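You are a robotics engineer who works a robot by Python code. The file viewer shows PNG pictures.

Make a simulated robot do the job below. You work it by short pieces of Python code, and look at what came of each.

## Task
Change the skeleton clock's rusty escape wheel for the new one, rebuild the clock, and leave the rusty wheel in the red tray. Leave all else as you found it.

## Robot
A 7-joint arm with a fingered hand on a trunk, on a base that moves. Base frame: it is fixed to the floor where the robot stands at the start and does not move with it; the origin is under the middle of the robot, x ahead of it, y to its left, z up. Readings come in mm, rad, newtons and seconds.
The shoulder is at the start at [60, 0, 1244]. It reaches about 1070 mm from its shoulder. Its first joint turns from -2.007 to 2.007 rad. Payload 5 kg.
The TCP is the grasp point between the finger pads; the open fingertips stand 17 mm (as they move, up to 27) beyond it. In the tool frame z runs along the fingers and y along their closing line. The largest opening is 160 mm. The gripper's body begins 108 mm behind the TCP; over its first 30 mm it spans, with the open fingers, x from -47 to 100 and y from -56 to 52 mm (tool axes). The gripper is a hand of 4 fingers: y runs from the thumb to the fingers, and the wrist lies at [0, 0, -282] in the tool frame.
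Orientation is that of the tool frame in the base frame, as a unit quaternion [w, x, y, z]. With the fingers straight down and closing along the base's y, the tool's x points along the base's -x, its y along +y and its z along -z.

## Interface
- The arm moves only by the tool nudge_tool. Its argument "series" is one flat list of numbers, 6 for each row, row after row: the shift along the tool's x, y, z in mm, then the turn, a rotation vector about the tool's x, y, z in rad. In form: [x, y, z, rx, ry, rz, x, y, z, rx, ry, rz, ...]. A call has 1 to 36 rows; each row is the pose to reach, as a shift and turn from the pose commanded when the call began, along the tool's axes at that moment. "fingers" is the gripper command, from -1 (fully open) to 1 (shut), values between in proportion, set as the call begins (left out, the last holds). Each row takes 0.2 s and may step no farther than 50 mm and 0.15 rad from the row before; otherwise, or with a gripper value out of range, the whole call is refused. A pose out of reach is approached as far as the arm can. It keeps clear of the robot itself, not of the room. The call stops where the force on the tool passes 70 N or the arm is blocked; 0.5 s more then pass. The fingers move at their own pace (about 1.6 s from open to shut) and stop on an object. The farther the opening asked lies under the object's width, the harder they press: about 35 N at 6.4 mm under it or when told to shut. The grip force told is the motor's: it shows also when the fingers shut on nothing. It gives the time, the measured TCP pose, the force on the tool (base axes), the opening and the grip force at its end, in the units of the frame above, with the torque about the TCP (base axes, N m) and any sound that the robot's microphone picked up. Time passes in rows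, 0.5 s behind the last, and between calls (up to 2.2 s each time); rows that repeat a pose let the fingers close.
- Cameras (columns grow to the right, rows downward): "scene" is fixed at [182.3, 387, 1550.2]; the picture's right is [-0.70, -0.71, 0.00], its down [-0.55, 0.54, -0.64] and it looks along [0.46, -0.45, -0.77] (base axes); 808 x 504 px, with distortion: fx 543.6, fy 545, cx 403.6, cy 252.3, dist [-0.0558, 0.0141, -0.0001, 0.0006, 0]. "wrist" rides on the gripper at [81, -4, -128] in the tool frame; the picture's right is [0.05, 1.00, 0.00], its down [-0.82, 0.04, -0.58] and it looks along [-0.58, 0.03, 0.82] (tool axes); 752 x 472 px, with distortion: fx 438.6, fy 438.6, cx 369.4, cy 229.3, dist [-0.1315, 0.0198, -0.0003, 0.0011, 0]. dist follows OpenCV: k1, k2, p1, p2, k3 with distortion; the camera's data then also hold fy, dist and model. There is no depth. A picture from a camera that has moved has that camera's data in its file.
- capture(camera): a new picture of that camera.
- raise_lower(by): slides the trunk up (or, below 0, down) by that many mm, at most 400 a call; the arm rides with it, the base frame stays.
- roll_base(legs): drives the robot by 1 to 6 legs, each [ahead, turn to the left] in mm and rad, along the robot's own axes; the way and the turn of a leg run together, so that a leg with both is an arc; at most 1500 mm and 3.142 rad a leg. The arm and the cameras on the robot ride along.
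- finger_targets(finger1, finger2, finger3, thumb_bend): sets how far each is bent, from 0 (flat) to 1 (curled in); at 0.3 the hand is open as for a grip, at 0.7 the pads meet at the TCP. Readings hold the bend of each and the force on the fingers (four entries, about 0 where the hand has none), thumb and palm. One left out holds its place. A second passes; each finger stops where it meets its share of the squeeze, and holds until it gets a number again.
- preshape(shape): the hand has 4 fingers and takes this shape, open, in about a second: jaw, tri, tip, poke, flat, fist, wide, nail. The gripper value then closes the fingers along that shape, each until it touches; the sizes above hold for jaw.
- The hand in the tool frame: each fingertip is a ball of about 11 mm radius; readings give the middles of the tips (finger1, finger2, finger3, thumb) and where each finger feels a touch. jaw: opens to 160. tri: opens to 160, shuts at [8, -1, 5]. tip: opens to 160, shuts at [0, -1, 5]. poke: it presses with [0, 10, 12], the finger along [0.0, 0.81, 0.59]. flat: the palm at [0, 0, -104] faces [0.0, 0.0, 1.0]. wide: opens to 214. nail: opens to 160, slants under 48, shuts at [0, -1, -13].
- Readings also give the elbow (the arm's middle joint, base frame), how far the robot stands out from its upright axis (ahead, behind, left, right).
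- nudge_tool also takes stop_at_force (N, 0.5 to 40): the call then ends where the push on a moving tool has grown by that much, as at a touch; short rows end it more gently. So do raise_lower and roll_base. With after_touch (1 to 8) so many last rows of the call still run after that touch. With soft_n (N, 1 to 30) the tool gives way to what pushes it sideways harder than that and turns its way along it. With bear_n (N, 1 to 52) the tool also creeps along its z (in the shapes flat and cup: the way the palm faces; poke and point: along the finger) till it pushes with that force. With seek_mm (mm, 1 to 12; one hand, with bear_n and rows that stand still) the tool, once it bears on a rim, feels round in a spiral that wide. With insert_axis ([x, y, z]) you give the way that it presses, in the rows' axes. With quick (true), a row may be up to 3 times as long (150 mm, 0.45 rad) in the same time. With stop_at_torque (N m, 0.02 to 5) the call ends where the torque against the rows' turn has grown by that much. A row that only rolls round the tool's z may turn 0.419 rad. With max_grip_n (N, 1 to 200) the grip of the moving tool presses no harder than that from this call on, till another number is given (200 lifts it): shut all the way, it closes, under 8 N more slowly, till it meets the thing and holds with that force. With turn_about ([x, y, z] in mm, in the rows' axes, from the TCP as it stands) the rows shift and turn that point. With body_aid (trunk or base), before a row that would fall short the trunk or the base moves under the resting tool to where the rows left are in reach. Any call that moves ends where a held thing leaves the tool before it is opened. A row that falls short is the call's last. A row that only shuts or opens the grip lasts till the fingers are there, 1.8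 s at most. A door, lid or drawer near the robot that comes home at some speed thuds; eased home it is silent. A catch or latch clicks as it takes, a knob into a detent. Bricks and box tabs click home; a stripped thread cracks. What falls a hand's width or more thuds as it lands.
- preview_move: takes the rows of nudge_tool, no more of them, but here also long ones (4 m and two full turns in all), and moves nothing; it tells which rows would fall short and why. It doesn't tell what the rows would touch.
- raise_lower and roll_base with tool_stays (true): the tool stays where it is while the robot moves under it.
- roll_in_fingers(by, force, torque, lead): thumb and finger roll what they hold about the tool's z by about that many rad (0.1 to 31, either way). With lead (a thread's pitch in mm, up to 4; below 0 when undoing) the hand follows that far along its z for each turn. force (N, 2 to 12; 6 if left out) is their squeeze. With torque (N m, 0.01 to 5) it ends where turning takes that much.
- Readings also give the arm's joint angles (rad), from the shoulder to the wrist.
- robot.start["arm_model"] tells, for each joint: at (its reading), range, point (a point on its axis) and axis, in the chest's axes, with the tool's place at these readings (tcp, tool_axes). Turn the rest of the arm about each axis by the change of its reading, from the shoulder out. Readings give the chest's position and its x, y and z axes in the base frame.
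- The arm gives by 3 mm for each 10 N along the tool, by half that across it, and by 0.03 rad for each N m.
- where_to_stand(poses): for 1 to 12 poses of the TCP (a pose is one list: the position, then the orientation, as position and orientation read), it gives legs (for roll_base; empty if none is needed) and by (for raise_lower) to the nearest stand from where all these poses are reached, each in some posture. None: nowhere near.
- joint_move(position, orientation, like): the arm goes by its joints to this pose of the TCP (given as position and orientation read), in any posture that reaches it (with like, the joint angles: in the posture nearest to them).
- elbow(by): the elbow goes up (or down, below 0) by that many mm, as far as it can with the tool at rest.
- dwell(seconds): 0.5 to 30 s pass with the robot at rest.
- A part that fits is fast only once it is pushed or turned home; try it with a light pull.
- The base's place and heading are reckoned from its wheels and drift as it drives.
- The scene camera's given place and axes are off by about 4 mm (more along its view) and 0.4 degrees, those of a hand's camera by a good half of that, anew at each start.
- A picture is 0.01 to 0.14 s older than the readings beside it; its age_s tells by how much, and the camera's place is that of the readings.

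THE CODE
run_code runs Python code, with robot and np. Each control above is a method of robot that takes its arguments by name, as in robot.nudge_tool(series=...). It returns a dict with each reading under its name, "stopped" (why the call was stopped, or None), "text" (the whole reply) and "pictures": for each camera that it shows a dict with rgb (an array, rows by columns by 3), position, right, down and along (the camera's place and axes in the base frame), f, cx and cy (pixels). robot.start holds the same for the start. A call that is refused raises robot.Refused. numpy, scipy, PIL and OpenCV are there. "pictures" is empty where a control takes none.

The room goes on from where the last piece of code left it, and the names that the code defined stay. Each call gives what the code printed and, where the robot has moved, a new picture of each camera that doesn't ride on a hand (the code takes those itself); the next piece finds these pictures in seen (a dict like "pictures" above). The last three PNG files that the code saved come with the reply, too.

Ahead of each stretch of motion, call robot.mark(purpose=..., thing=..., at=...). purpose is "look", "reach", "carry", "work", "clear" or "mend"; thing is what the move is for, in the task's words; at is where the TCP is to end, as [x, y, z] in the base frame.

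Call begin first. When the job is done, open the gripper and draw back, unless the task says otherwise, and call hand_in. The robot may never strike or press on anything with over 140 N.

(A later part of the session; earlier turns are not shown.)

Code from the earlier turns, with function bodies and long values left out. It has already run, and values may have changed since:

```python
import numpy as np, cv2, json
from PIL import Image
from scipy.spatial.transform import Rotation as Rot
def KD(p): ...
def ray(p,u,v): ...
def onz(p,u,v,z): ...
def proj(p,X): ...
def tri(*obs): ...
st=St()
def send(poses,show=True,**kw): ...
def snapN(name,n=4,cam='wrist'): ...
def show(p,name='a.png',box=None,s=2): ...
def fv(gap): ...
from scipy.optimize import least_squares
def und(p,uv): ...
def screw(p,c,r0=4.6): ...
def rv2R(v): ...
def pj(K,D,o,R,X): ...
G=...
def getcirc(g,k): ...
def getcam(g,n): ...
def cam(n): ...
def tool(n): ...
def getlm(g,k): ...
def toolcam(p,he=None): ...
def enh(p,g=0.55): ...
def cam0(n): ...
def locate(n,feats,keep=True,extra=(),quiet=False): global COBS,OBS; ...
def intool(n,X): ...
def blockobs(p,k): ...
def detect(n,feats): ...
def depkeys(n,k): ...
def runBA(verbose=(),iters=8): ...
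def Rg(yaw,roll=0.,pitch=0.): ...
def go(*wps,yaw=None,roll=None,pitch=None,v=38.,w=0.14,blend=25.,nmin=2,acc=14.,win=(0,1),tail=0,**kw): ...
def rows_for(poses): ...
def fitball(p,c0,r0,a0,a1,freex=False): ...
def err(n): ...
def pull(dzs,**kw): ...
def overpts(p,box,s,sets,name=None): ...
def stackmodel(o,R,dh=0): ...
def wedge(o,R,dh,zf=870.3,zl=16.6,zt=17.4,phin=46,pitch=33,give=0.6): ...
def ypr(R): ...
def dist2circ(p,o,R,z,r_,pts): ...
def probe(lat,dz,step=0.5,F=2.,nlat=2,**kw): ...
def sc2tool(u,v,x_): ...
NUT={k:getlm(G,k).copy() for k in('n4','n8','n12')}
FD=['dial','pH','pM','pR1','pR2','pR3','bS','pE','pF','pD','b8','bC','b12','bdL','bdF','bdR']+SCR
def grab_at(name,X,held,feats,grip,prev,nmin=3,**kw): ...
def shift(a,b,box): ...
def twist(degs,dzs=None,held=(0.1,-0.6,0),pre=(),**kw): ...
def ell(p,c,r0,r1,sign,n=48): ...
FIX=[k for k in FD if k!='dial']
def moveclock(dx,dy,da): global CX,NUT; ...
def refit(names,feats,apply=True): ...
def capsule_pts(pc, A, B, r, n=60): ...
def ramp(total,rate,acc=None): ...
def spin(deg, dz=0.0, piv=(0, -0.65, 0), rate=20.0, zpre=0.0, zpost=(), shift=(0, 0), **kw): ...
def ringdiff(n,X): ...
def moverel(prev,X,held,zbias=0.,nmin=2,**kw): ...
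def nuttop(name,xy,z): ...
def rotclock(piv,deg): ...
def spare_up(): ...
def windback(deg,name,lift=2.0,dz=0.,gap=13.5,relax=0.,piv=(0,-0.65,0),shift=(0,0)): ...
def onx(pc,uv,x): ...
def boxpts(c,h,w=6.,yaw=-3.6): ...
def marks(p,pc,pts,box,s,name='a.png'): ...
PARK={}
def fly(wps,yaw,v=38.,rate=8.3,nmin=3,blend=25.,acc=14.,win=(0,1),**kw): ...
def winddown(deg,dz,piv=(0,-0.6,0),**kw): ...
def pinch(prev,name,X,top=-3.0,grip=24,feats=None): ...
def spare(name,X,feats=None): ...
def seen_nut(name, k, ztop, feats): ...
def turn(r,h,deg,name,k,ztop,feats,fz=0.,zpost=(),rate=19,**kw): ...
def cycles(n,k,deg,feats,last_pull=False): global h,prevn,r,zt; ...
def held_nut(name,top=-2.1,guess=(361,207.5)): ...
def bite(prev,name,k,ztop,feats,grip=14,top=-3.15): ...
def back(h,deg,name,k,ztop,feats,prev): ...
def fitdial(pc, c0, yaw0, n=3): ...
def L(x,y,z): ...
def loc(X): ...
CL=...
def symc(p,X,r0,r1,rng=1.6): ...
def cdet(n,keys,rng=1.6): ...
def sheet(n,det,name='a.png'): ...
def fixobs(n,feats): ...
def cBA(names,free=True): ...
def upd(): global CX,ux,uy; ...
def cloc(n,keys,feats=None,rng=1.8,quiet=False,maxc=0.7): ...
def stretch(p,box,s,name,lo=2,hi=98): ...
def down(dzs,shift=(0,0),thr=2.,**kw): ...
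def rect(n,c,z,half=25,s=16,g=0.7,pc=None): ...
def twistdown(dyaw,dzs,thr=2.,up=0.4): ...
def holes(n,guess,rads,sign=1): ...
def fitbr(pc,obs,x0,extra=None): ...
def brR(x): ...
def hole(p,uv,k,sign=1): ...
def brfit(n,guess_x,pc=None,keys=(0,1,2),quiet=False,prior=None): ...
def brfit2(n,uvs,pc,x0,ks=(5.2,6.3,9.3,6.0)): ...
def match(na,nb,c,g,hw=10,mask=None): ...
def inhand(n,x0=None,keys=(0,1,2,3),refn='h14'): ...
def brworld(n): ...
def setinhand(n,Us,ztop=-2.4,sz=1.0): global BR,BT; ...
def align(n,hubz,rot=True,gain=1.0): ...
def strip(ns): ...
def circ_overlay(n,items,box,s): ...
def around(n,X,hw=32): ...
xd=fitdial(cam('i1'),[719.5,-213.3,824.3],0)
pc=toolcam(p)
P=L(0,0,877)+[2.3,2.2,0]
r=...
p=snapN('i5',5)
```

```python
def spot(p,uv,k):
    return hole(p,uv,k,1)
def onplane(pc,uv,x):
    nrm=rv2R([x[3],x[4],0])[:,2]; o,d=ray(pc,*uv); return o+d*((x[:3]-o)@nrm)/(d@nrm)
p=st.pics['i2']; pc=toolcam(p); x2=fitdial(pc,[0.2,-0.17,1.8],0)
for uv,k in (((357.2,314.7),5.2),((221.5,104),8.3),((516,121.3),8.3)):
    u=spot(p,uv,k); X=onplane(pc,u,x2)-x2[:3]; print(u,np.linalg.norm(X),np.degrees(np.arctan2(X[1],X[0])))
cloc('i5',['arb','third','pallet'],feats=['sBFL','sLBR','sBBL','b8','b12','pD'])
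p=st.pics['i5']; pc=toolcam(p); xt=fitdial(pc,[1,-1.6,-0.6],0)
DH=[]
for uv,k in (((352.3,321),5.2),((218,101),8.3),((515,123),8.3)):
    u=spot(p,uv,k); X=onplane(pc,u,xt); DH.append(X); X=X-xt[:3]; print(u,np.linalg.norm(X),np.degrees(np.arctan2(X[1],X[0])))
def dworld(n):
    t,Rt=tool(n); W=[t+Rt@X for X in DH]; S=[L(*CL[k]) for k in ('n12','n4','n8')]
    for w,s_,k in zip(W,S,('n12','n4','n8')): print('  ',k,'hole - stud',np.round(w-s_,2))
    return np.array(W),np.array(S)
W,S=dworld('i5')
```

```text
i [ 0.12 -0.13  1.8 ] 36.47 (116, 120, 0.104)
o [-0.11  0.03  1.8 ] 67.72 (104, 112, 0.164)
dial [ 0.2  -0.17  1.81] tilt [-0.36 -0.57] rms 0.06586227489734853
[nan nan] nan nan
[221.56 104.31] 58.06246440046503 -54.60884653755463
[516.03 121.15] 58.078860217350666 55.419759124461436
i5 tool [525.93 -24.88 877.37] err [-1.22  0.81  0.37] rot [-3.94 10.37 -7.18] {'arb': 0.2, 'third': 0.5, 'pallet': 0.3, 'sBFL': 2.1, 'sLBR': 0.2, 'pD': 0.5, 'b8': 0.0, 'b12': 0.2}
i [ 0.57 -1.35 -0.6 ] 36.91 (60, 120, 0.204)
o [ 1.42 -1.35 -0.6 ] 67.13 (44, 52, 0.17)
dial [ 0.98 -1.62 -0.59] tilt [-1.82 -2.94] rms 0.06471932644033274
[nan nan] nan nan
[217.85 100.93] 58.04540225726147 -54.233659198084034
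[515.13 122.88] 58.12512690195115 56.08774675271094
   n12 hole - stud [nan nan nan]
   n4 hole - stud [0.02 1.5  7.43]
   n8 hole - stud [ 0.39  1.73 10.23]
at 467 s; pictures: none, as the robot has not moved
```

```python
def dialholes(n,g=((218,101),(515,123)),quiet=True):
    global DH,xt
    p=st.pics[n]; pc=toolcam(p); xt=fitdial(pc,xt[:3],0)
    H=[onplane(pc,spot(p,uv,8.3),xt) for uv in g]; m=(H[0]+H[1])/2-xt[:3]; H12=xt[:3]-m/np.linalg.norm(m)*58.06
    # yaw from the 4-8 baseline
    nrm=rv2R([xt[3],xt[4],0])[:,2]; b=H[1]-H[0]; b/=np.linalg.norm(b); d=np.cross(nrm,b); d*=np.sign(d@(H12-xt[:3])); H12=(H[0]+H[1])/2+d*(58.06+33.3)
    DH=[H12,H[0],H[1]]
dialholes('i5'); W,S=dworld('i5')
def kabsch(A,B):
    a,b=A.mean(0),B.mean(0); R_,_=Rot.align_vectors(B-b,A-a); return R_.as_matrix(),a,b
def dalign(n,z):
    W,S=dworld(n); S=S.copy(); S[:,2]=z; dR,a,b=kabsch(W,S); t,Rt=tool(n); t2=b+dR@(t-a); return st.p+t2-t,ypr(dR@st.R)
P,y_=dalign('i5',872.0); print(P-st.p,y_)
r=go(P,yaw=y_[0],roll=y_[1],pitch=y_[2],nmin=3,tail=1)
p=snapN('i6',5); cloc('i6',['arb','third','pallet'],feats=['sBFL','sLBR','sBBL','b8','b12','pD']); dialholes('i6'); W,S=dworld('i6')
```

```text
i [ 0.57 -1.35 -0.59] 36.91 (60, 120, 0.204)
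o [ 1.41 -1.35 -0.59] 67.14 (44, 52, 0.17)
dial [ 0.98 -1.62 -0.59] tilt [-1.82 -2.94] rms 0.06472161250270148
   n12 hole - stud [ 0.27  1.01 12.39]
   n4 hole - stud [0.02 1.5  7.43]
   n8 hole - stud [ 0.39  1.73 10.23]
   n12 hole - stud [ 0.27  1.01 12.39]
   n4 hole - stud [0.02 1.5  7.43]
   n8 hole - stud [ 0.39  1.73 10.23]
[-0.26 -1.41 -6.06] [ 2.64 -1.6   2.35]
t 467.7 stop None | pos [524.2, -28.7, 871.8] cmd [526.89 -27.11 870.94] d [-2.69 -1.59  0.86] drot [-2.  8. -6.] | F [0.3, -0.2, 0.1] T [0.01, -0.03, -0.01] gap 117.8 gf 18.1 ff [7.5, 4.8, 7.0, 0.0, 19.5, 0.1]
    touch: [[28.4, 59.8, 1.3], [1.7, 66.4, -0.9], [-27.8, 59.9, -1.5], [1.1, -69.2, 2.7]] / joints allow a turn about the tool's z of: [6.109, -1.92]
i6 tool [524.77 -26.57 872.99] err [-2.12  0.54  2.05] rot [-1.69  6.58 -8.07] {'arb': 0.0, 'third': 0.4, 'pallet': 0.8, 'sBFL': 0.9, 'b8': 0.7, 'b12': 0.8}
i [ 0.51 -1.37 -0.59] 36.91 (63, 120, 0.191)
o [ 0.5  -0.91 -0.59] 67.8 (31, 57, 0.162)
dial [ 1.03 -1.58 -0.73] tilt [-1.77 -2.71] rms 0.06365842459736015
   n12 hole - stud [-0.9  -0.36  5.85]
   n4 hole - stud [-1.04 -0.25  5.91]
   n8 hole - stud [-1.02 -0.17  6.11]
at 468 s; pictures: scene
```

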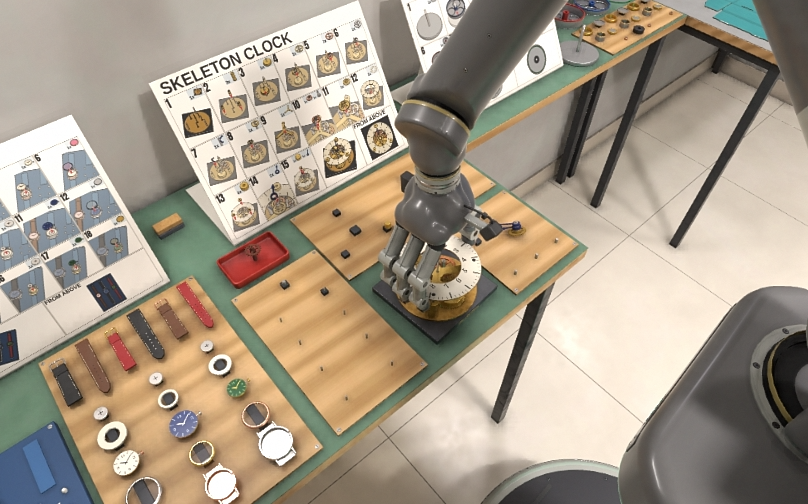

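```python
print(st.last['t'],st.p,st.yaw,st.roll,st.pitch, list(st.pics.keys())[-3:])
p=snapN('i6b',5); cloc('i6b',['arb','third','pallet'],feats=['sBFL','sLBR','sBBL','b8','b12','pD']); dialholes('i6b'); W,S=dworld('i6b')
show(enh(p,0.8),'a.png',None,1.6)
```

```text
467.7 [526.89 -27.11 870.94] 2.6398592221161 -1.5959791519924293 2.348618393223245 ['i4', 'i5', 'i6']
i6b tool [524.78 -26.57 872.98] err [-2.11  0.54  2.04] rot [-1.7   6.54 -8.13] {'arb': 0.0, 'third': 0.4, 'pallet': 0.8, 'sBFL': 0.9, 'b8': 0.7, 'b12': 0.7}
i [ 0.59 -1.37 -0.73] 36.87 (61, 120, 0.182)
o [ 0.58 -0.9  -0.73] 67.73 (32, 57, 0.171)
dial [ 1.03 -1.6  -0.72] tilt [-1.8  -2.73] rms 0.06539541236605828
   n12 hole - stud [-0.89 -0.36  5.85]
   n4 hole - stud [-1.02 -0.26  5.85]
   n8 hole - stud [-1.02 -0.17  6.11]
at 468 s; pictures: a.png
```

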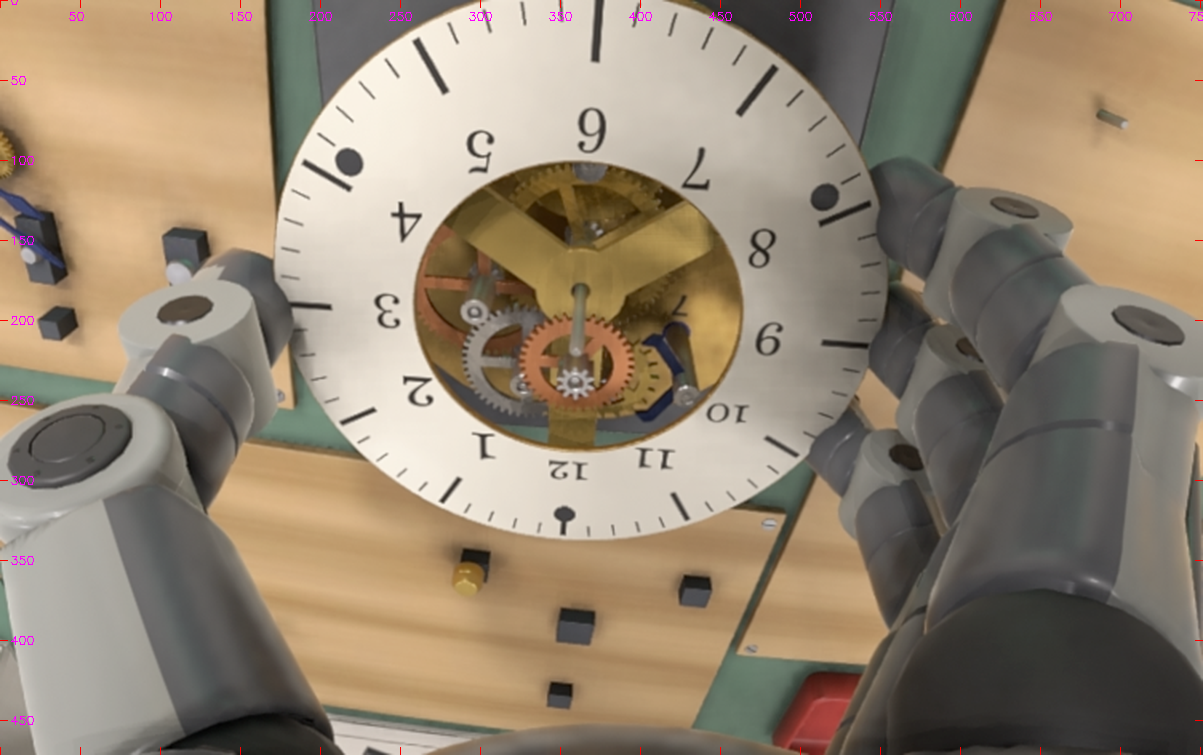

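```python
robot.mark(purpose='carry',thing='the dial',at=[525.,-27.,858.])
r=down([-1.2,-2.5,-3.6,-4.5,-5.4,-6.3,-7.5,-9,-10.5],shift=(0.85,0.25),thr=3.)
p=snapN('i7',5); cloc('i7',['arb','third'],feats=['sBFL','sLBR','sBBL','b8','b12','pD']); W,S=dworld('i7')
show(enh(p,0.8),'a.png',None,1.6)
```

```text
t 469.9 stop None | pos [526.0, -27.8, 861.3] cmd [527.74 -26.86 860.44] d [-1.74 -0.94  0.86] drot [-4.  8. -6.] | F [-0.1, -0.1, -0.6] T [0.0, -0.03, -0.03] gap 117.8 gf 18.2 ff [7.8, 4.8, 7.0, 0.0, 19.6, 0.0]
    touch: [[27.7, 61.5, 0.4], [1.1, 66.9, -1.0], [-28.3, 59.0, -2.2], [0.5, -68.4, 2.2]] / joints allow a turn about the tool's z of: [6.109, -1.92]
i7 tool [525.99 -26.96 861.43] err [-1.75 -0.11  0.99] rot [-4.56  8.08 -2.72] {'arb': 0.4, 'third': 0.5, 'sBFL': 0.1, 'sLBR': 0.4, 'pD': 1.0, 'b8': 0.1, 'b12': 0.8}
   n12 hole - stud [ 0.32 -0.44 -5.79]
   n4 hole - stud [ 0.47 -0.83 -5.51]
   n8 hole - stud [-0.05 -0.75 -5.52]
at 470 s; pictures: scene, a.png
```

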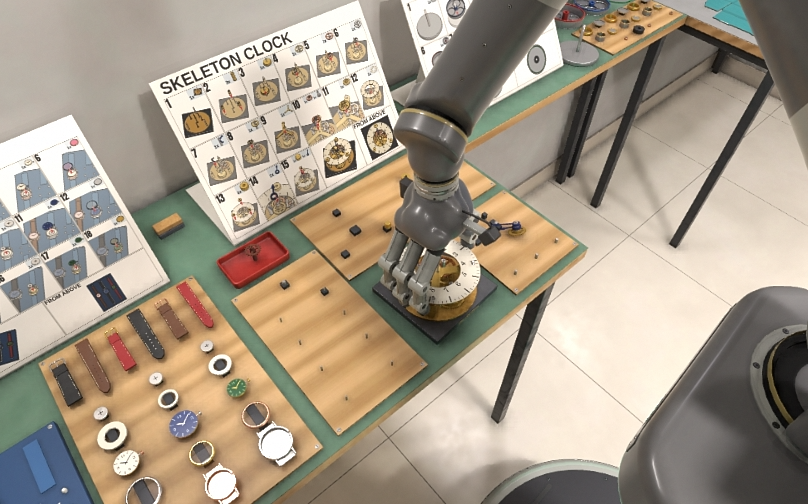

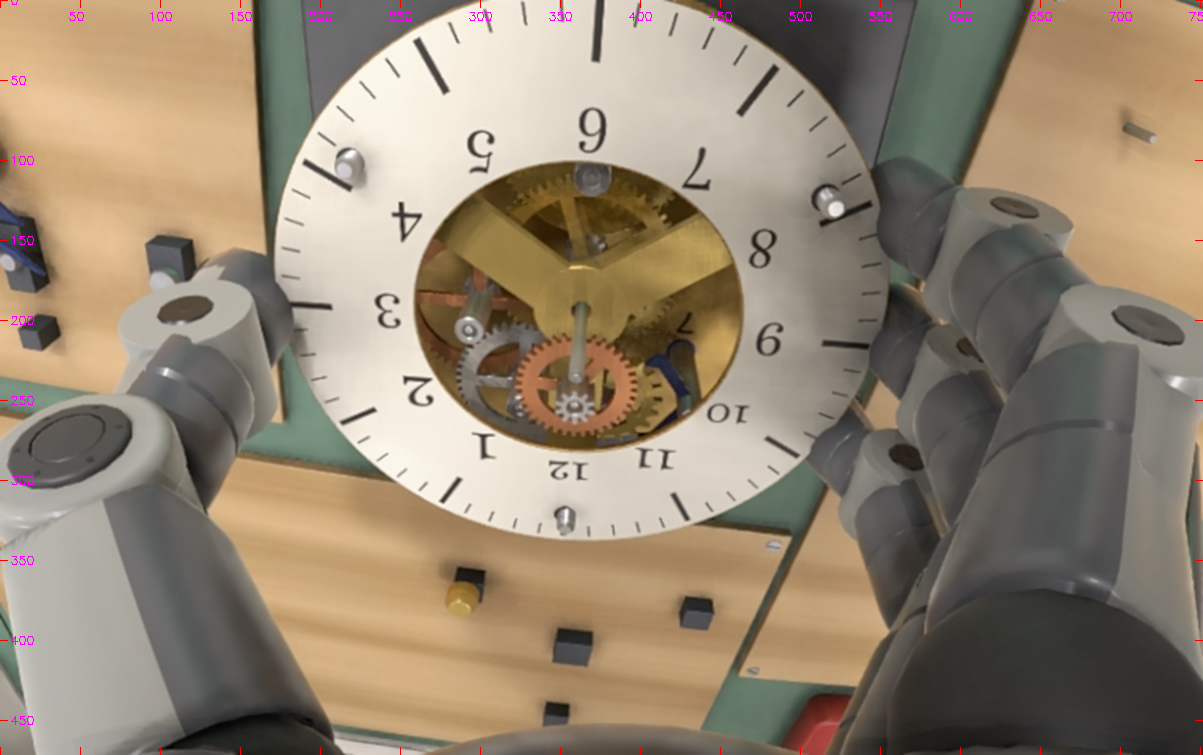

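```python
r=down([-1.2,-2.4,-3.4,-4.2,-4.9,-5.5],shift=(-0.1,0.35),thr=3.)
p=snapN('i8',5); cloc('i8',['arb','n4','n8','n12'],feats=['sBFL','sLBR','b8','b12']); W,S=dworld('i8')
```

```text
t 471.9 stop stopped in row 6: the force on the tool changed by as much as was asked; the commanded pose now lies on the row's line, as far along as the tool got | pos [525.3, -27.7, 855.9] cmd [527.64 -26.51 854.94] d [-2.34 -1.19  0.96] drot [-4.  6. -7.] | F [1.8, -2.3, -0.7] T [-0.05, -0.03, -0.06] gap 107.1 gf 18.6 ff [6.5, 6.8, 4.9, 0.0, 20.4, 0.1]
    touch: [[29.9, 56.5, 0.6], [1.1, 68.0, -18.0], [-28.3, 61.3, -16.5], [1.2, -67.0, 1.5]] / joints allow a turn about the tool's z of: [5.934, -1.92] / stopped in row 6: the force on the tool changed by as much as was asked; the commanded pose now lies on the row's line, as far along as the tool got
stopped between -4.9 -5.5 st.p [527.64 -26.51 855.24]
i8 tool [526.04 -27.9  855.9 ] err [-1.61 -1.4   0.66] rot [-5.69  8.26 -5.82] {'arb': 0.2, 'n4': 0.2, 'n8': 3.3, 'sBFL': 0.3, 'sLBR': 0.5, 'b8': 0.3}
   n12 hole - stud [  0.37  -1.56 -11.33]
   n4 hole - stud [  0.36  -1.67 -10.98]
   n8 hole - stud [  0.14  -1.58 -11.09]
at 472 s; pictures: scene
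```

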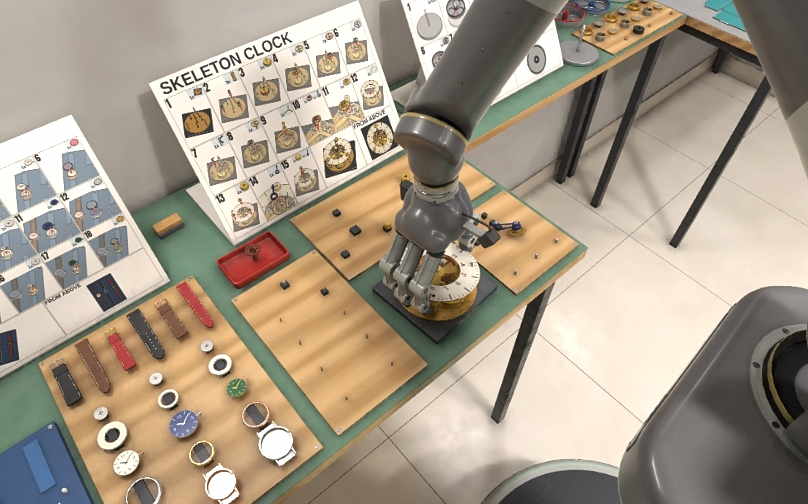

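```python
p=st.pics['i8']; show(enh(p,0.8),'a.png',None,1.6); print(st.last['text'])
ps=snapN('sc_i8',4,'scene'); show(enh(ps,0.8),'c.png',(370,220,510,345),7)
```

```text
t: 471.9
position: [525.3, -27.7, 855.9]
orientation: [-0.023, -0.019, 0.999, -0.016]
force: [1.8, -2.3, -0.7]
wrist_torque: [-0.05, -0.03, -0.06]
finger_gap: 107.1
grasp_force: 18.6
shape: jaw
bend: [0.45, 0.41, 0.47, 0.41]
finger forces: [6.5, 6.8, 4.9, 0.0, 20.4, 0.1]
fingertips: [[30.1, 61.7, 5.4], [-0.2, 68.0, 6.1], [-30.2, 57.6, 5.4], [-0.6, -74.6, 5.0]]
touch: [[29.9, 56.5, 0.6], [1.1, 68.0, -18.0], [-28.3, 61.3, -16.5], [1.2, -67.0, 1.5]]
joint angles: [0.272, 0.806, 0.274, 1.991, -0.681, 0.541, -1.325]
elbow: [355.0, -70.9, 1485.0]
joints allow a turn about the tool's z of: [5.934, -1.92]
trunk travel left (down, up): [-852.0, 138.0]
robot x, y, heading: [-3.9, -0.0, -0.003]
stands out: [601.0, 302.0, 345.0, 345.0]
chest position: [1.4, 0.1, 1244.1]
chest axes: [[1.0, -0.0001, -0.0003], [0.0001, 1.0, 0.0001], [0.0003, -0.0001, 1.0]]
stopped in row 6: the force on the tool changed by as much as was asked; the commanded pose now lies on the row's line, as far along as the tool got
at 472 s; pictures: a.png, c.png
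```

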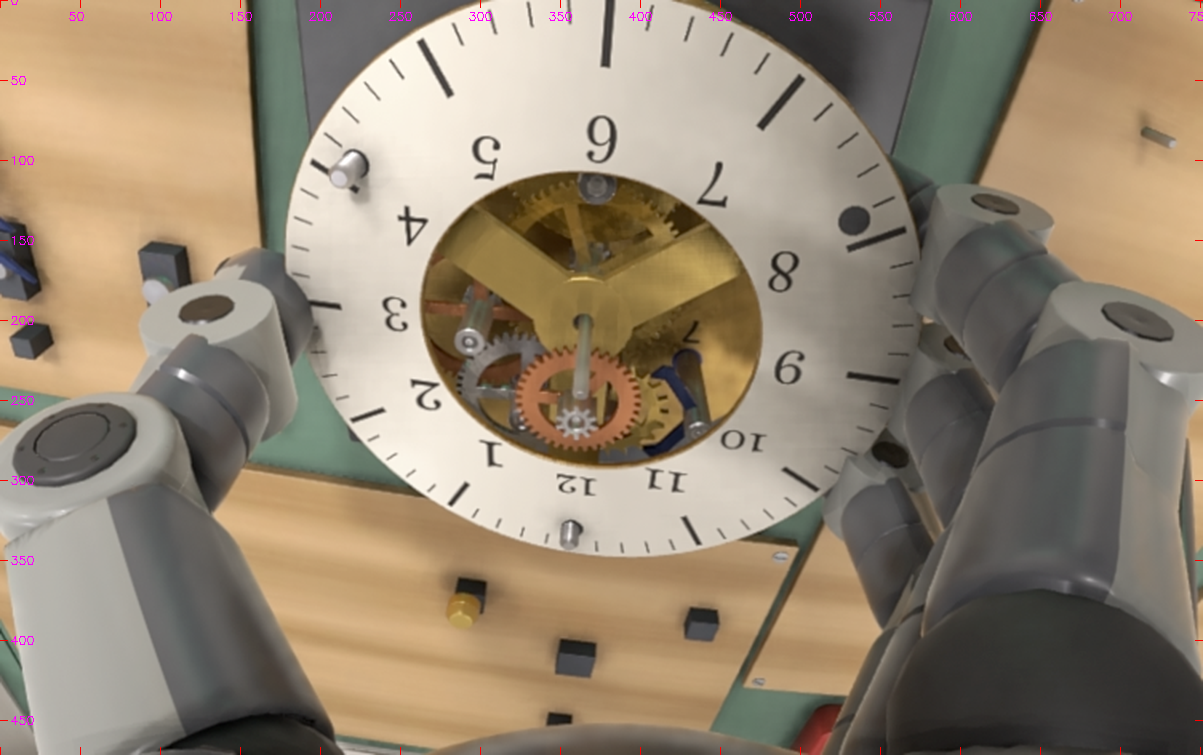

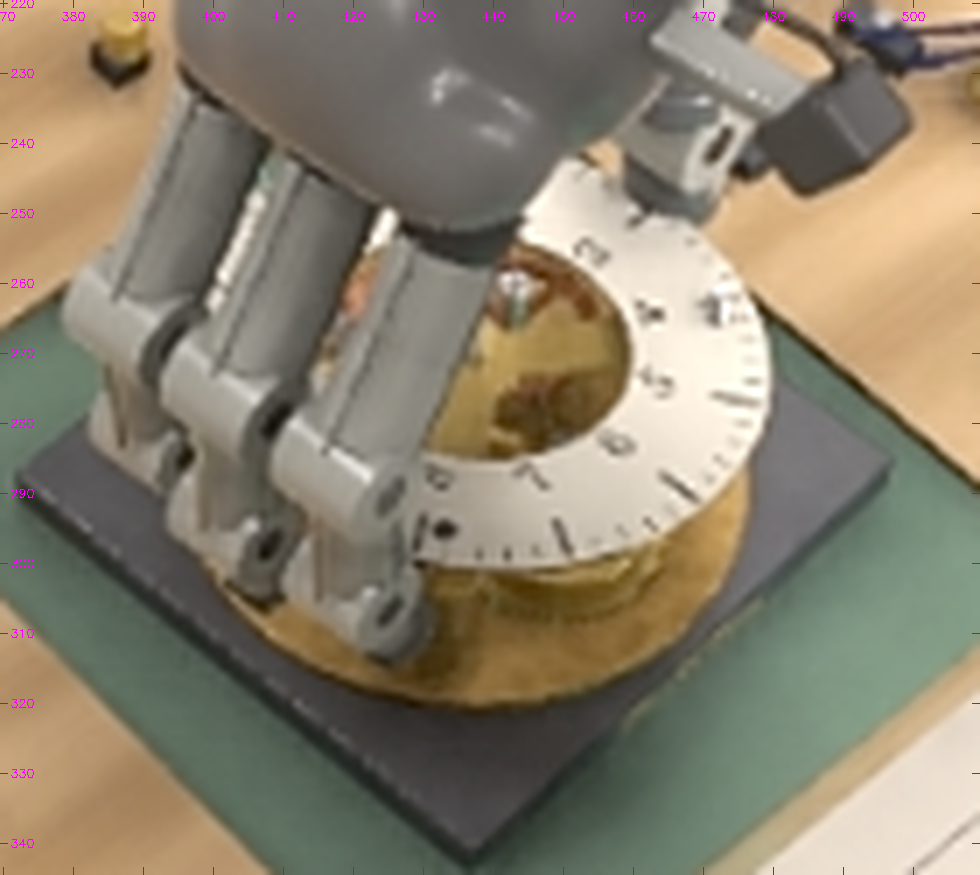

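```python
robot.mark(purpose='clear',thing='the dial',at=[526.,-27.,900.])
st.p[2]=855.4
r=pull([0.8,1.5],fingers=fv(127)); print(r['fingertips'],r.get('touch'))
p=snapN('i9',3); show(enh(p,0.8),'a.png',None,1.6)
```

```text
t 473.6 stop None | pos [525.9, -27.4, 857.4] cmd [527.64 -26.51 856.9 ] d [-1.74 -0.89  0.5 ] drot [-4.  8. -6.] | F [0.1, -1.7, -1.4] T [-0.03, 0.03, -0.01] gap 127.9 gf 0.0 ff [0.0, 1.3, 0.0, 0.1, 2.9, 0.0]
    touch: [-, [0.8, 67.2, -1.4], -, [0.6, -68.3, 1.9]] / joints allow a turn about the tool's z of: [5.934, -1.92]
[[30.0, 74.4, 5.9], [-0.4, 76.0, 5.7], [-29.9, 74.2, 6.2], [0.4, -77.9, 4.4]] [None, [0.8, 67.2, -1.4], None, [0.6, -68.3, 1.9]]
at 474 s; pictures: scene, a.png
```

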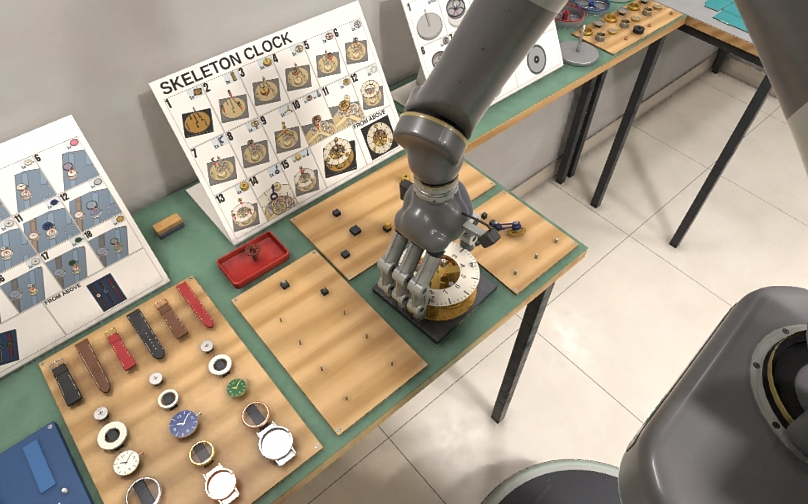

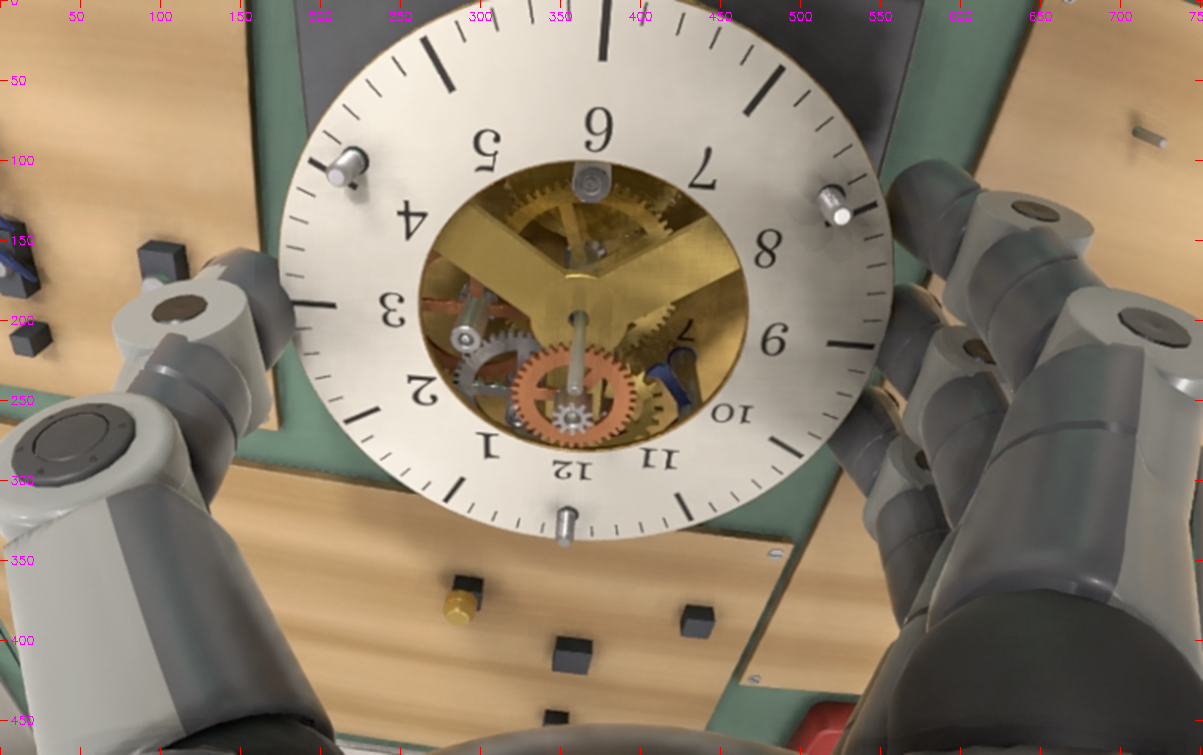

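```python
r=pull([0,0.5,4,14,28,42,52],fingers=-1)
p=snapN('i10',5); cloc('i10',['arb','n4','n8','n12'],feats=['sBFL','sLBR','b8','b12','pD','sRBL','pE']); xd=fitdial(cam('i10'),L(0,0,858),0)
show(enh(p,0.8),'a.png',None,1.6)
print(PARK,NUT)
```

```text
t 475.8 stop None | pos [527.4, -25.2, 908.9] cmd [527.64 -26.51 908.9 ] d [-0.24  1.31  0.  ] drot [-3.  6. -5.] | F [0.5, 0.3, 0.2] T [0.01, -0.06, -0.04] gap 159.9 gf 0.0 ff [0.0, 0.0, 0.0, 0.0, 0.0, 0.1]
    joints allow a turn about the tool's z of: [6.283, -1.92]
i10 tool [526.59 -26.   908.48] err [-1.06  0.51 -0.42] rot [-3.9   4.87 -3.4 ] {'arb': 0.1, 'n8': 0.3, 'sBFL': 0.2, 'sLBR': 0.3, 'pD': 0.6, 'sRBL': 0.4, 'pE': 2.0, 'b8': 0.1, 'b12': 0.1}
i [524.52 -27.39 858.  ] 36.25 (119, 120, 0.086)
o [524.64 -27.37 858.  ] 67.56 (102, 102, 0.066)
dial [524.64 -27.37 857.73] tilt [-0.04 -0.15] rms 0.05283709154317506
{'A': array([ 742.7 , -255.3 ,  822.65]), 'B': array([ 746.2 , -172.9 ,  822.65]), 'C': array([ 671.99, -211.18,  822.78])} {'n4': array([492.76, -76.21, 867.79]), 'n8': array([490.71,  18.75, 867.79]), 'n12': array([582.79, -26.88, 867.79])}
at 476 s; pictures: scene, a.png
```

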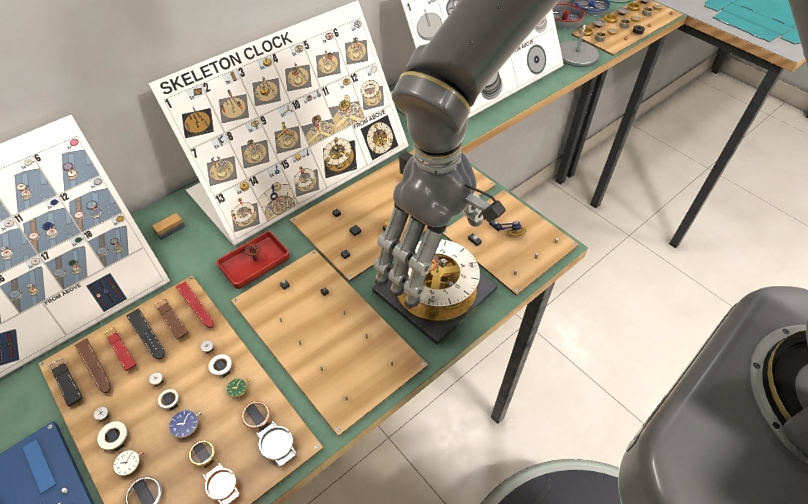

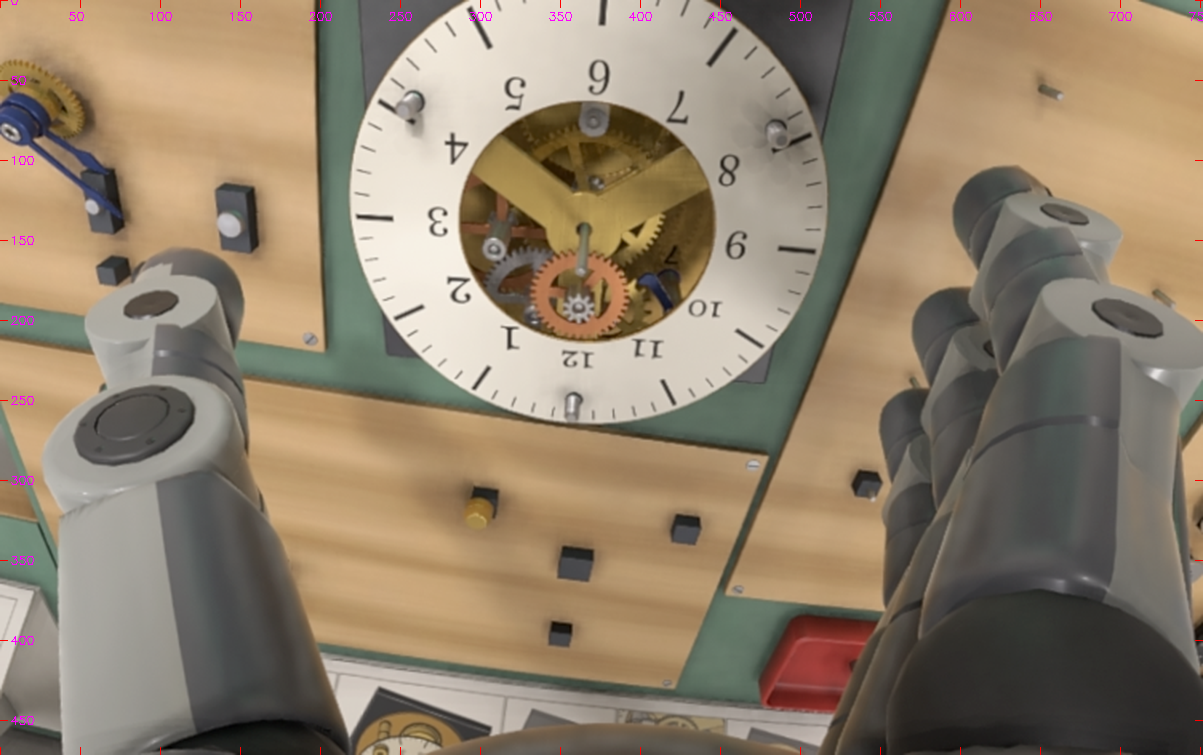

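```python
print(FD,FIX)
for n in ('pk1','pk2','pk3','pk4','pk5','pk6','pk7','pk8','pk9'):
    rd=st.pics[n]['read']; print(n,rd['t'],st.pics[n]['cmd'][0],np.round(ypr(st.pics[n]['cmd'][1]),1),rd.get('finger_gap'),rd.get('touch'))
ims=[enh(st.pics[n],0.8)['rgb'] for n in ('pk1','pk3','pk4','pk6','pk7','pk9')]
Image.fromarray(np.vstack([np.hstack(ims[0:2]),np.hstack(ims[2:4]),np.hstack(ims[4:6])])).save('a.png')
```

```text
['dial', 'pH', 'pM', 'pR1', 'pR2', 'pR3', 'bS', 'pE', 'pF', 'pD', 'b8', 'bC', 'b12', 'bdL', 'bdF', 'bdR', 'sRFR', 'sRFL', 'sRBR', 'sRBL', 'sBFR', 'sBBL', 'sBBR', 'sBFL', 'sLBR', 'sLFR', 'sLFL'] ['pH', 'pM', 'pR1', 'pR2', 'pR3', 'bS', 'pE', 'pF', 'pD', 'b8', 'bC', 'b12', 'bdL', 'bdF', 'bdR', 'sRFR', 'sRFL', 'sRBR', 'sRBL', 'sBFR', 'sBBL', 'sBBR', 'sBFL', 'sLBR', 'sLFR', 'sLFL']
pk1 191.4 [ 741.84 -254.64  834.2 ] [-5.  0.  0.] 131.1 [None, [1.4, 7.7, -1.3], None, [0.8, -10.2, -1.9]]
pk2 192.4 [ 743.38 -252.94  819.89] [-5.  0.  0.] 131.0 [None, [0.9, 7.0, -1.1], None, [1.1, -9.2, -1.1]]
pk3 194.0 [ 743.38 -252.94  831.89] [-5.  0.  0.] 14.0 None
pk4 264.3 [ 745.28 -171.01  832.81] [-5.   2.5  0. ] 8.0 [None, [-1.1, 7.7, -2.4], None, [0.7, -10.1, -0.9]]
pk5 265.2 [ 746.52 -171.04  820.28] [-5.   2.5  0. ] 8.2 [None, [-1.1, 7.5, -1.8], None, [0.8, -9.8, -1.1]]
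pk6 266.6 [ 746.52 -171.04  832.28] [-5.   2.5  0. ] 13.6 None
pk7 334.6 [ 672.   -208.4   832.48] [-5.   2.5  0. ] 6.1 [None, [-0.8, 6.6, -0.7], None, [0.1, -8.6, -1.0]]
pk8 335.5 [ 672.   -208.59  819.35] [-5.   2.5  0. ] 6.2 [None, [-1.3, 8.3, -1.0], None, [-0.3, -9.3, -0.8]]
pk9 337.8 [ 669.   -205.59  849.35] [-5.   2.5  0. ] 14.5 None
at 476 s; pictures: a.png
```

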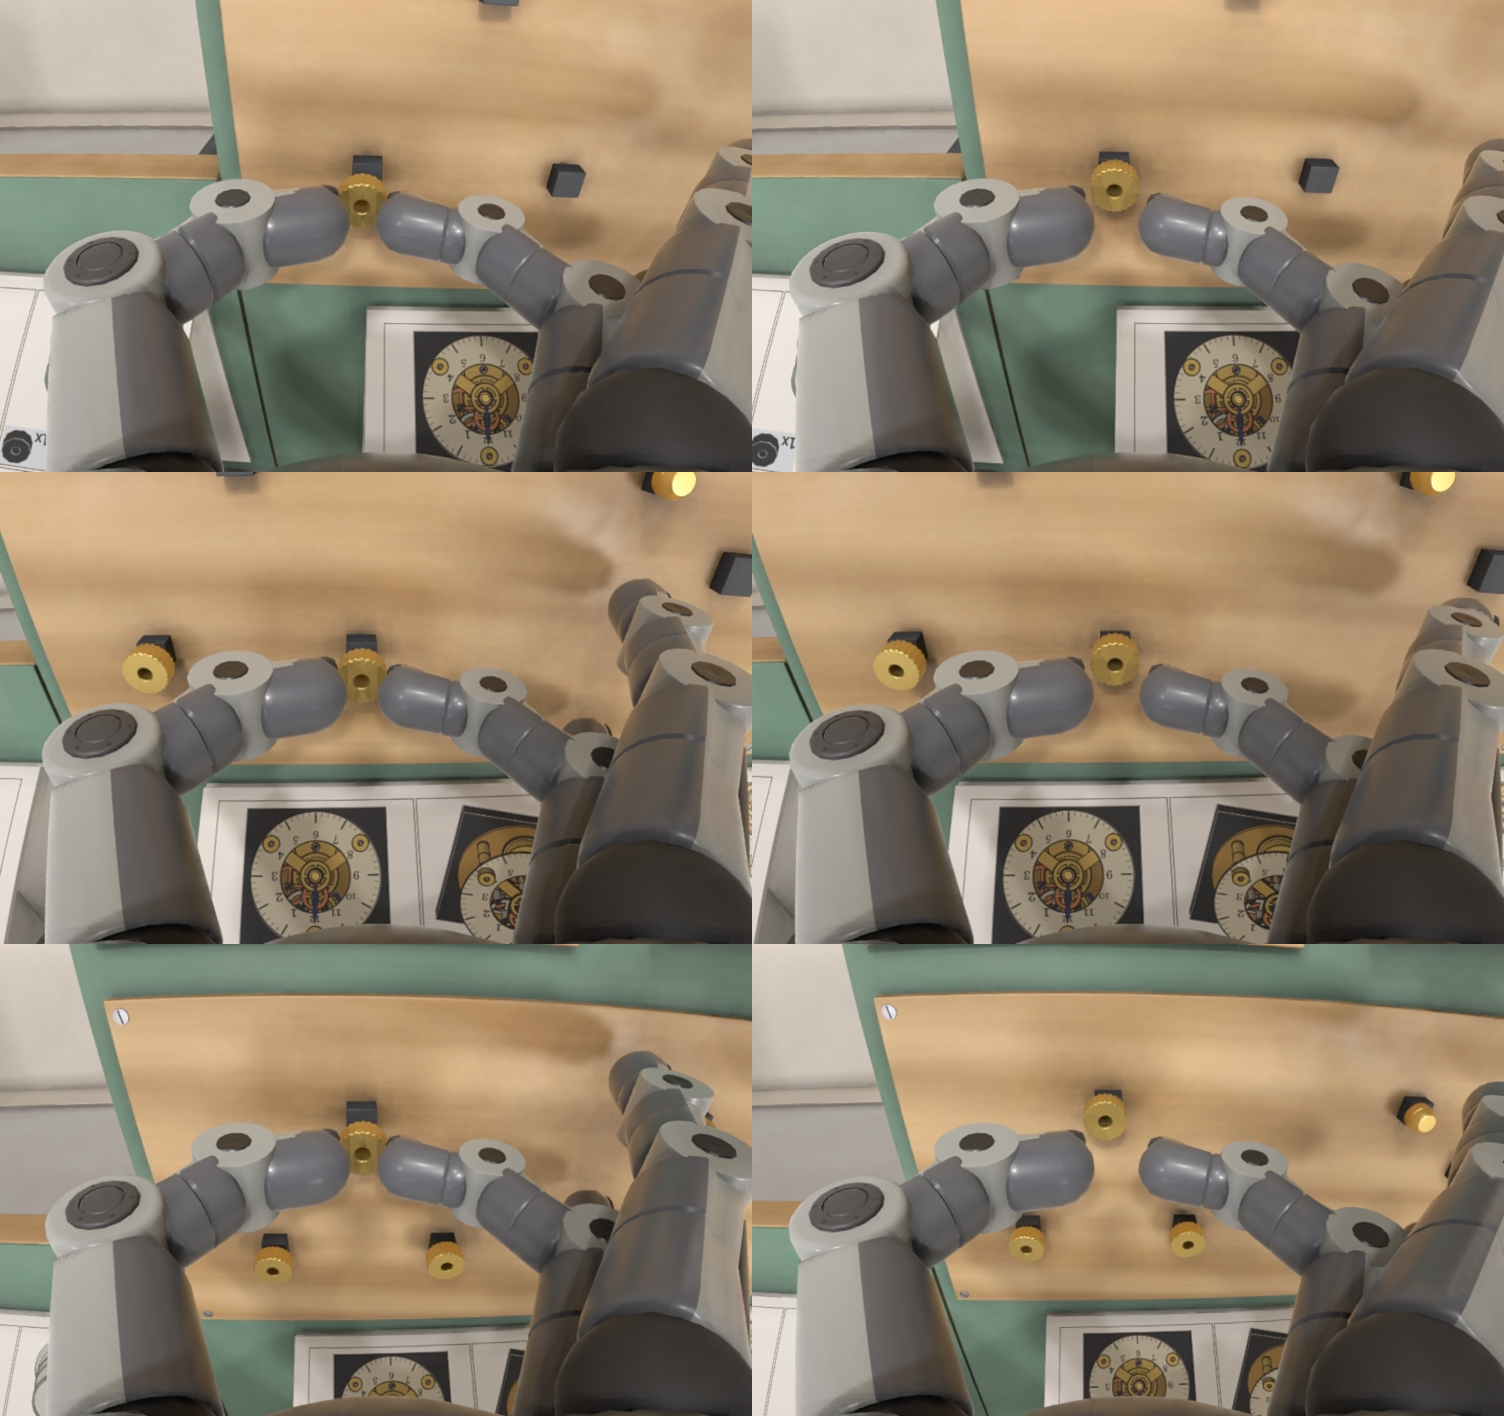

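```python
Wd={k:L(*CL[k]) for k in CL}; print('before',G['dial'])
def dialpose(n):
    for it in range(2):
        ob,cob=detect(n,['dial']); p=st.pics[n]; K,D=KD(p); o,R=getcam(G,n); UN=[und(p,E) for k,E,s in cob]
        def f(x):
            g=dict(G); g['dial']=G['dial'].copy(); g['dial'][:2]+=x[:2]; g['dial'][3]+=x[2]/1000; res=[]
            for k,uv,s in ob: res.append((pj(K,D,o,R,getlm(g,k))[0]-uv)/s)
            for (k,E,s),U in zip(cob,UN):
                cc,rr=getcirc(g,k); dd=U@R.T; t=(cc[2]-o[2])/dd[:,2]; X_=o+dd*t[:,None]; res.append((np.linalg.norm(X_[:,:2]-cc[:2],axis=1)-rr)/t*K[0,0]/s)
            return np.concatenate(res)
        s=least_squares(f,np.zeros(3),loss='soft_l1'); print(s.x)
        G['dial']=G['dial'].copy(); G['dial'][:2]+=s.x[:2]; G['dial'][3]+=s.x[2]/1000
dialpose('i10'); CX=G['dial'][:2].copy()
for k in CL: CL[k]=np.array(loc(Wd[k]))
print('after',G['dial'],[np.round(L(*CL[k])-Wd[k],3) for k in ('arb','n4')], CL['arb'])
for k in ('n4','n8','n12'): NUT[k]=Wd[k].copy(); G['L'+k]=Wd[k][:2].copy()
robot.mark(purpose='reach',thing='a dial nut',at=[742.7,-254.7,819.5])
r=robot.preshape(shape='nail'); st.last=r
r=go(np.array([580,-80,920.]),np.array([725,-235,890.]),np.array([745.5,-253.5,850.]),np.array([745.8,-253.5,834.]),yaw=-20,roll=0,pitch=0,fingers=fv(14.5),max_grip_n=14,tail=1)
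p=snapN('j1',5); locate('j1',['sBBR','sBFR','pH','pM','sRBR','bS'],keep=False); show(enh(p,0.8),'a.png',None,1.6)
```

```text
before [524.86 -27.89 857.98   0.02  36.29  67.63  60.53]
[-0.28  0.51 -0.43]
[ 0. -0. -0.]
after [524.58 -27.39 857.98   0.02  36.29  67.63  60.53] [array([0., 0., 0.]), array([ 0.02, -0.01,  0.  ])] [  0.22  -0.55 883.46]
t 480.0 stop None | pos [743.0, -253.6, 832.9] cmd [ 745.8 -253.5  834. ] d [-2.8 -0.1 -1.1] drot [-3.  9. -9.] | F [-0.3, 0.4, -0.9] T [0.01, 0.02, 0.01] gap 15.9 gf 0.1 ff [0.0, 0.0, 0.0, 0.0, 0.0, 0.1]
    joints allow a turn about the tool's z of: [5.236, -1.396]
j1 tool [ 742.09 -254.05  832.56] -cmd [-3.71 -0.55 -1.44] rot [-2.47  8.42 -8.13] sd [0.6 0.6 0.6] | used {} bad []
at 480 s; pictures: scene, a.png
```

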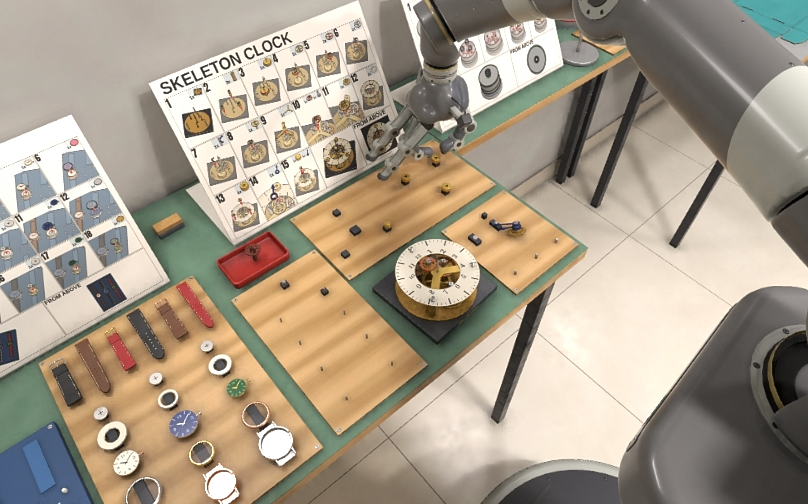

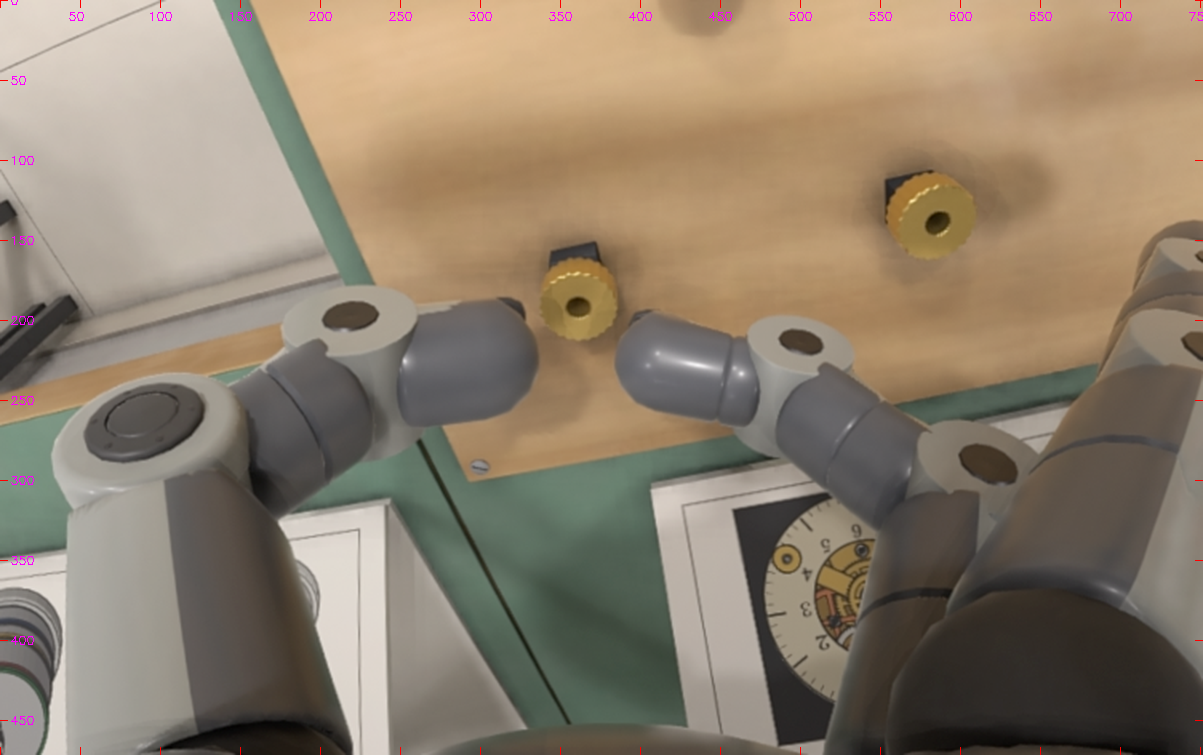

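```python
def ring(n,uv):
    p=st.pics[n]; a=ell(p,uv,5.5,10.0,1); a=ell(p,a[0],5.5,10.0,1); return a[0]
p=st.pics['j1']; print(proj(cam('j1'),getlm(G,'sBBR')), screw(cam('j1'),getlm(G,'sBBR')))
uA=ring('j1',(361,191.3)); uB=ring('j1',(585.5,138.7))
XA=onz(cam('j1'),*uA,823.05); XB=onz(cam('j1'),*uB,823.05); print(uA,XA,XB,np.linalg.norm(XA-XB),np.linalg.norm(PARK['A']-PARK['B']))
XA[2]=822.65
r=moverel('j1',XA,[0,-0.8,-3.0],nmin=3,tail=1)
p=snapN('j2',5); cam0('j2'); print(tool('j2')[0],err('j2'))
uA2=ring('j2',proj(cam('j2'),XA+[0,0,.4])); print(uA2, onz(cam('j2'),*uA2,823.05), intool('j2',XA), tri((cam('j1'),*uA),(cam('j2'),*uA2)))
show(enh(p,0.8),'a.png',(290,150,440,300),6)
```

```text
[297.85 294.01] [299.3  291.78]
[361.09 191.5 ] [ 742.14 -255.63  823.05] [ 744.92 -172.37  823.05] 83.29776509267576 82.47429902703024
t 481.0 stop None | pos [742.5, -255.1, 820.5] cmd [ 746.1  -254.33  821.08] d [-3.6  -0.77 -0.58] drot [-3.  9. -9.] | F [-0.1, -0.2, -0.3] T [-0.01, 0.02, 0.0] gap 14.6 gf 0.0 ff [0.0, 0.0, 0.0, 0.1, 0.0, 0.0]
    joints allow a turn about the tool's z of: [5.236, -1.396]
[ 742.09 -256.14  820.75] [-4.02 -1.81 -0.33]
[365.1  206.75] [ 741.97 -255.95  823.05] [ 0.15  0.48 -1.9 ] (array([ 744.01, -256.47,  819.61]), [0.16, 0.16])
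at 481 s; pictures: scene, a.png
```

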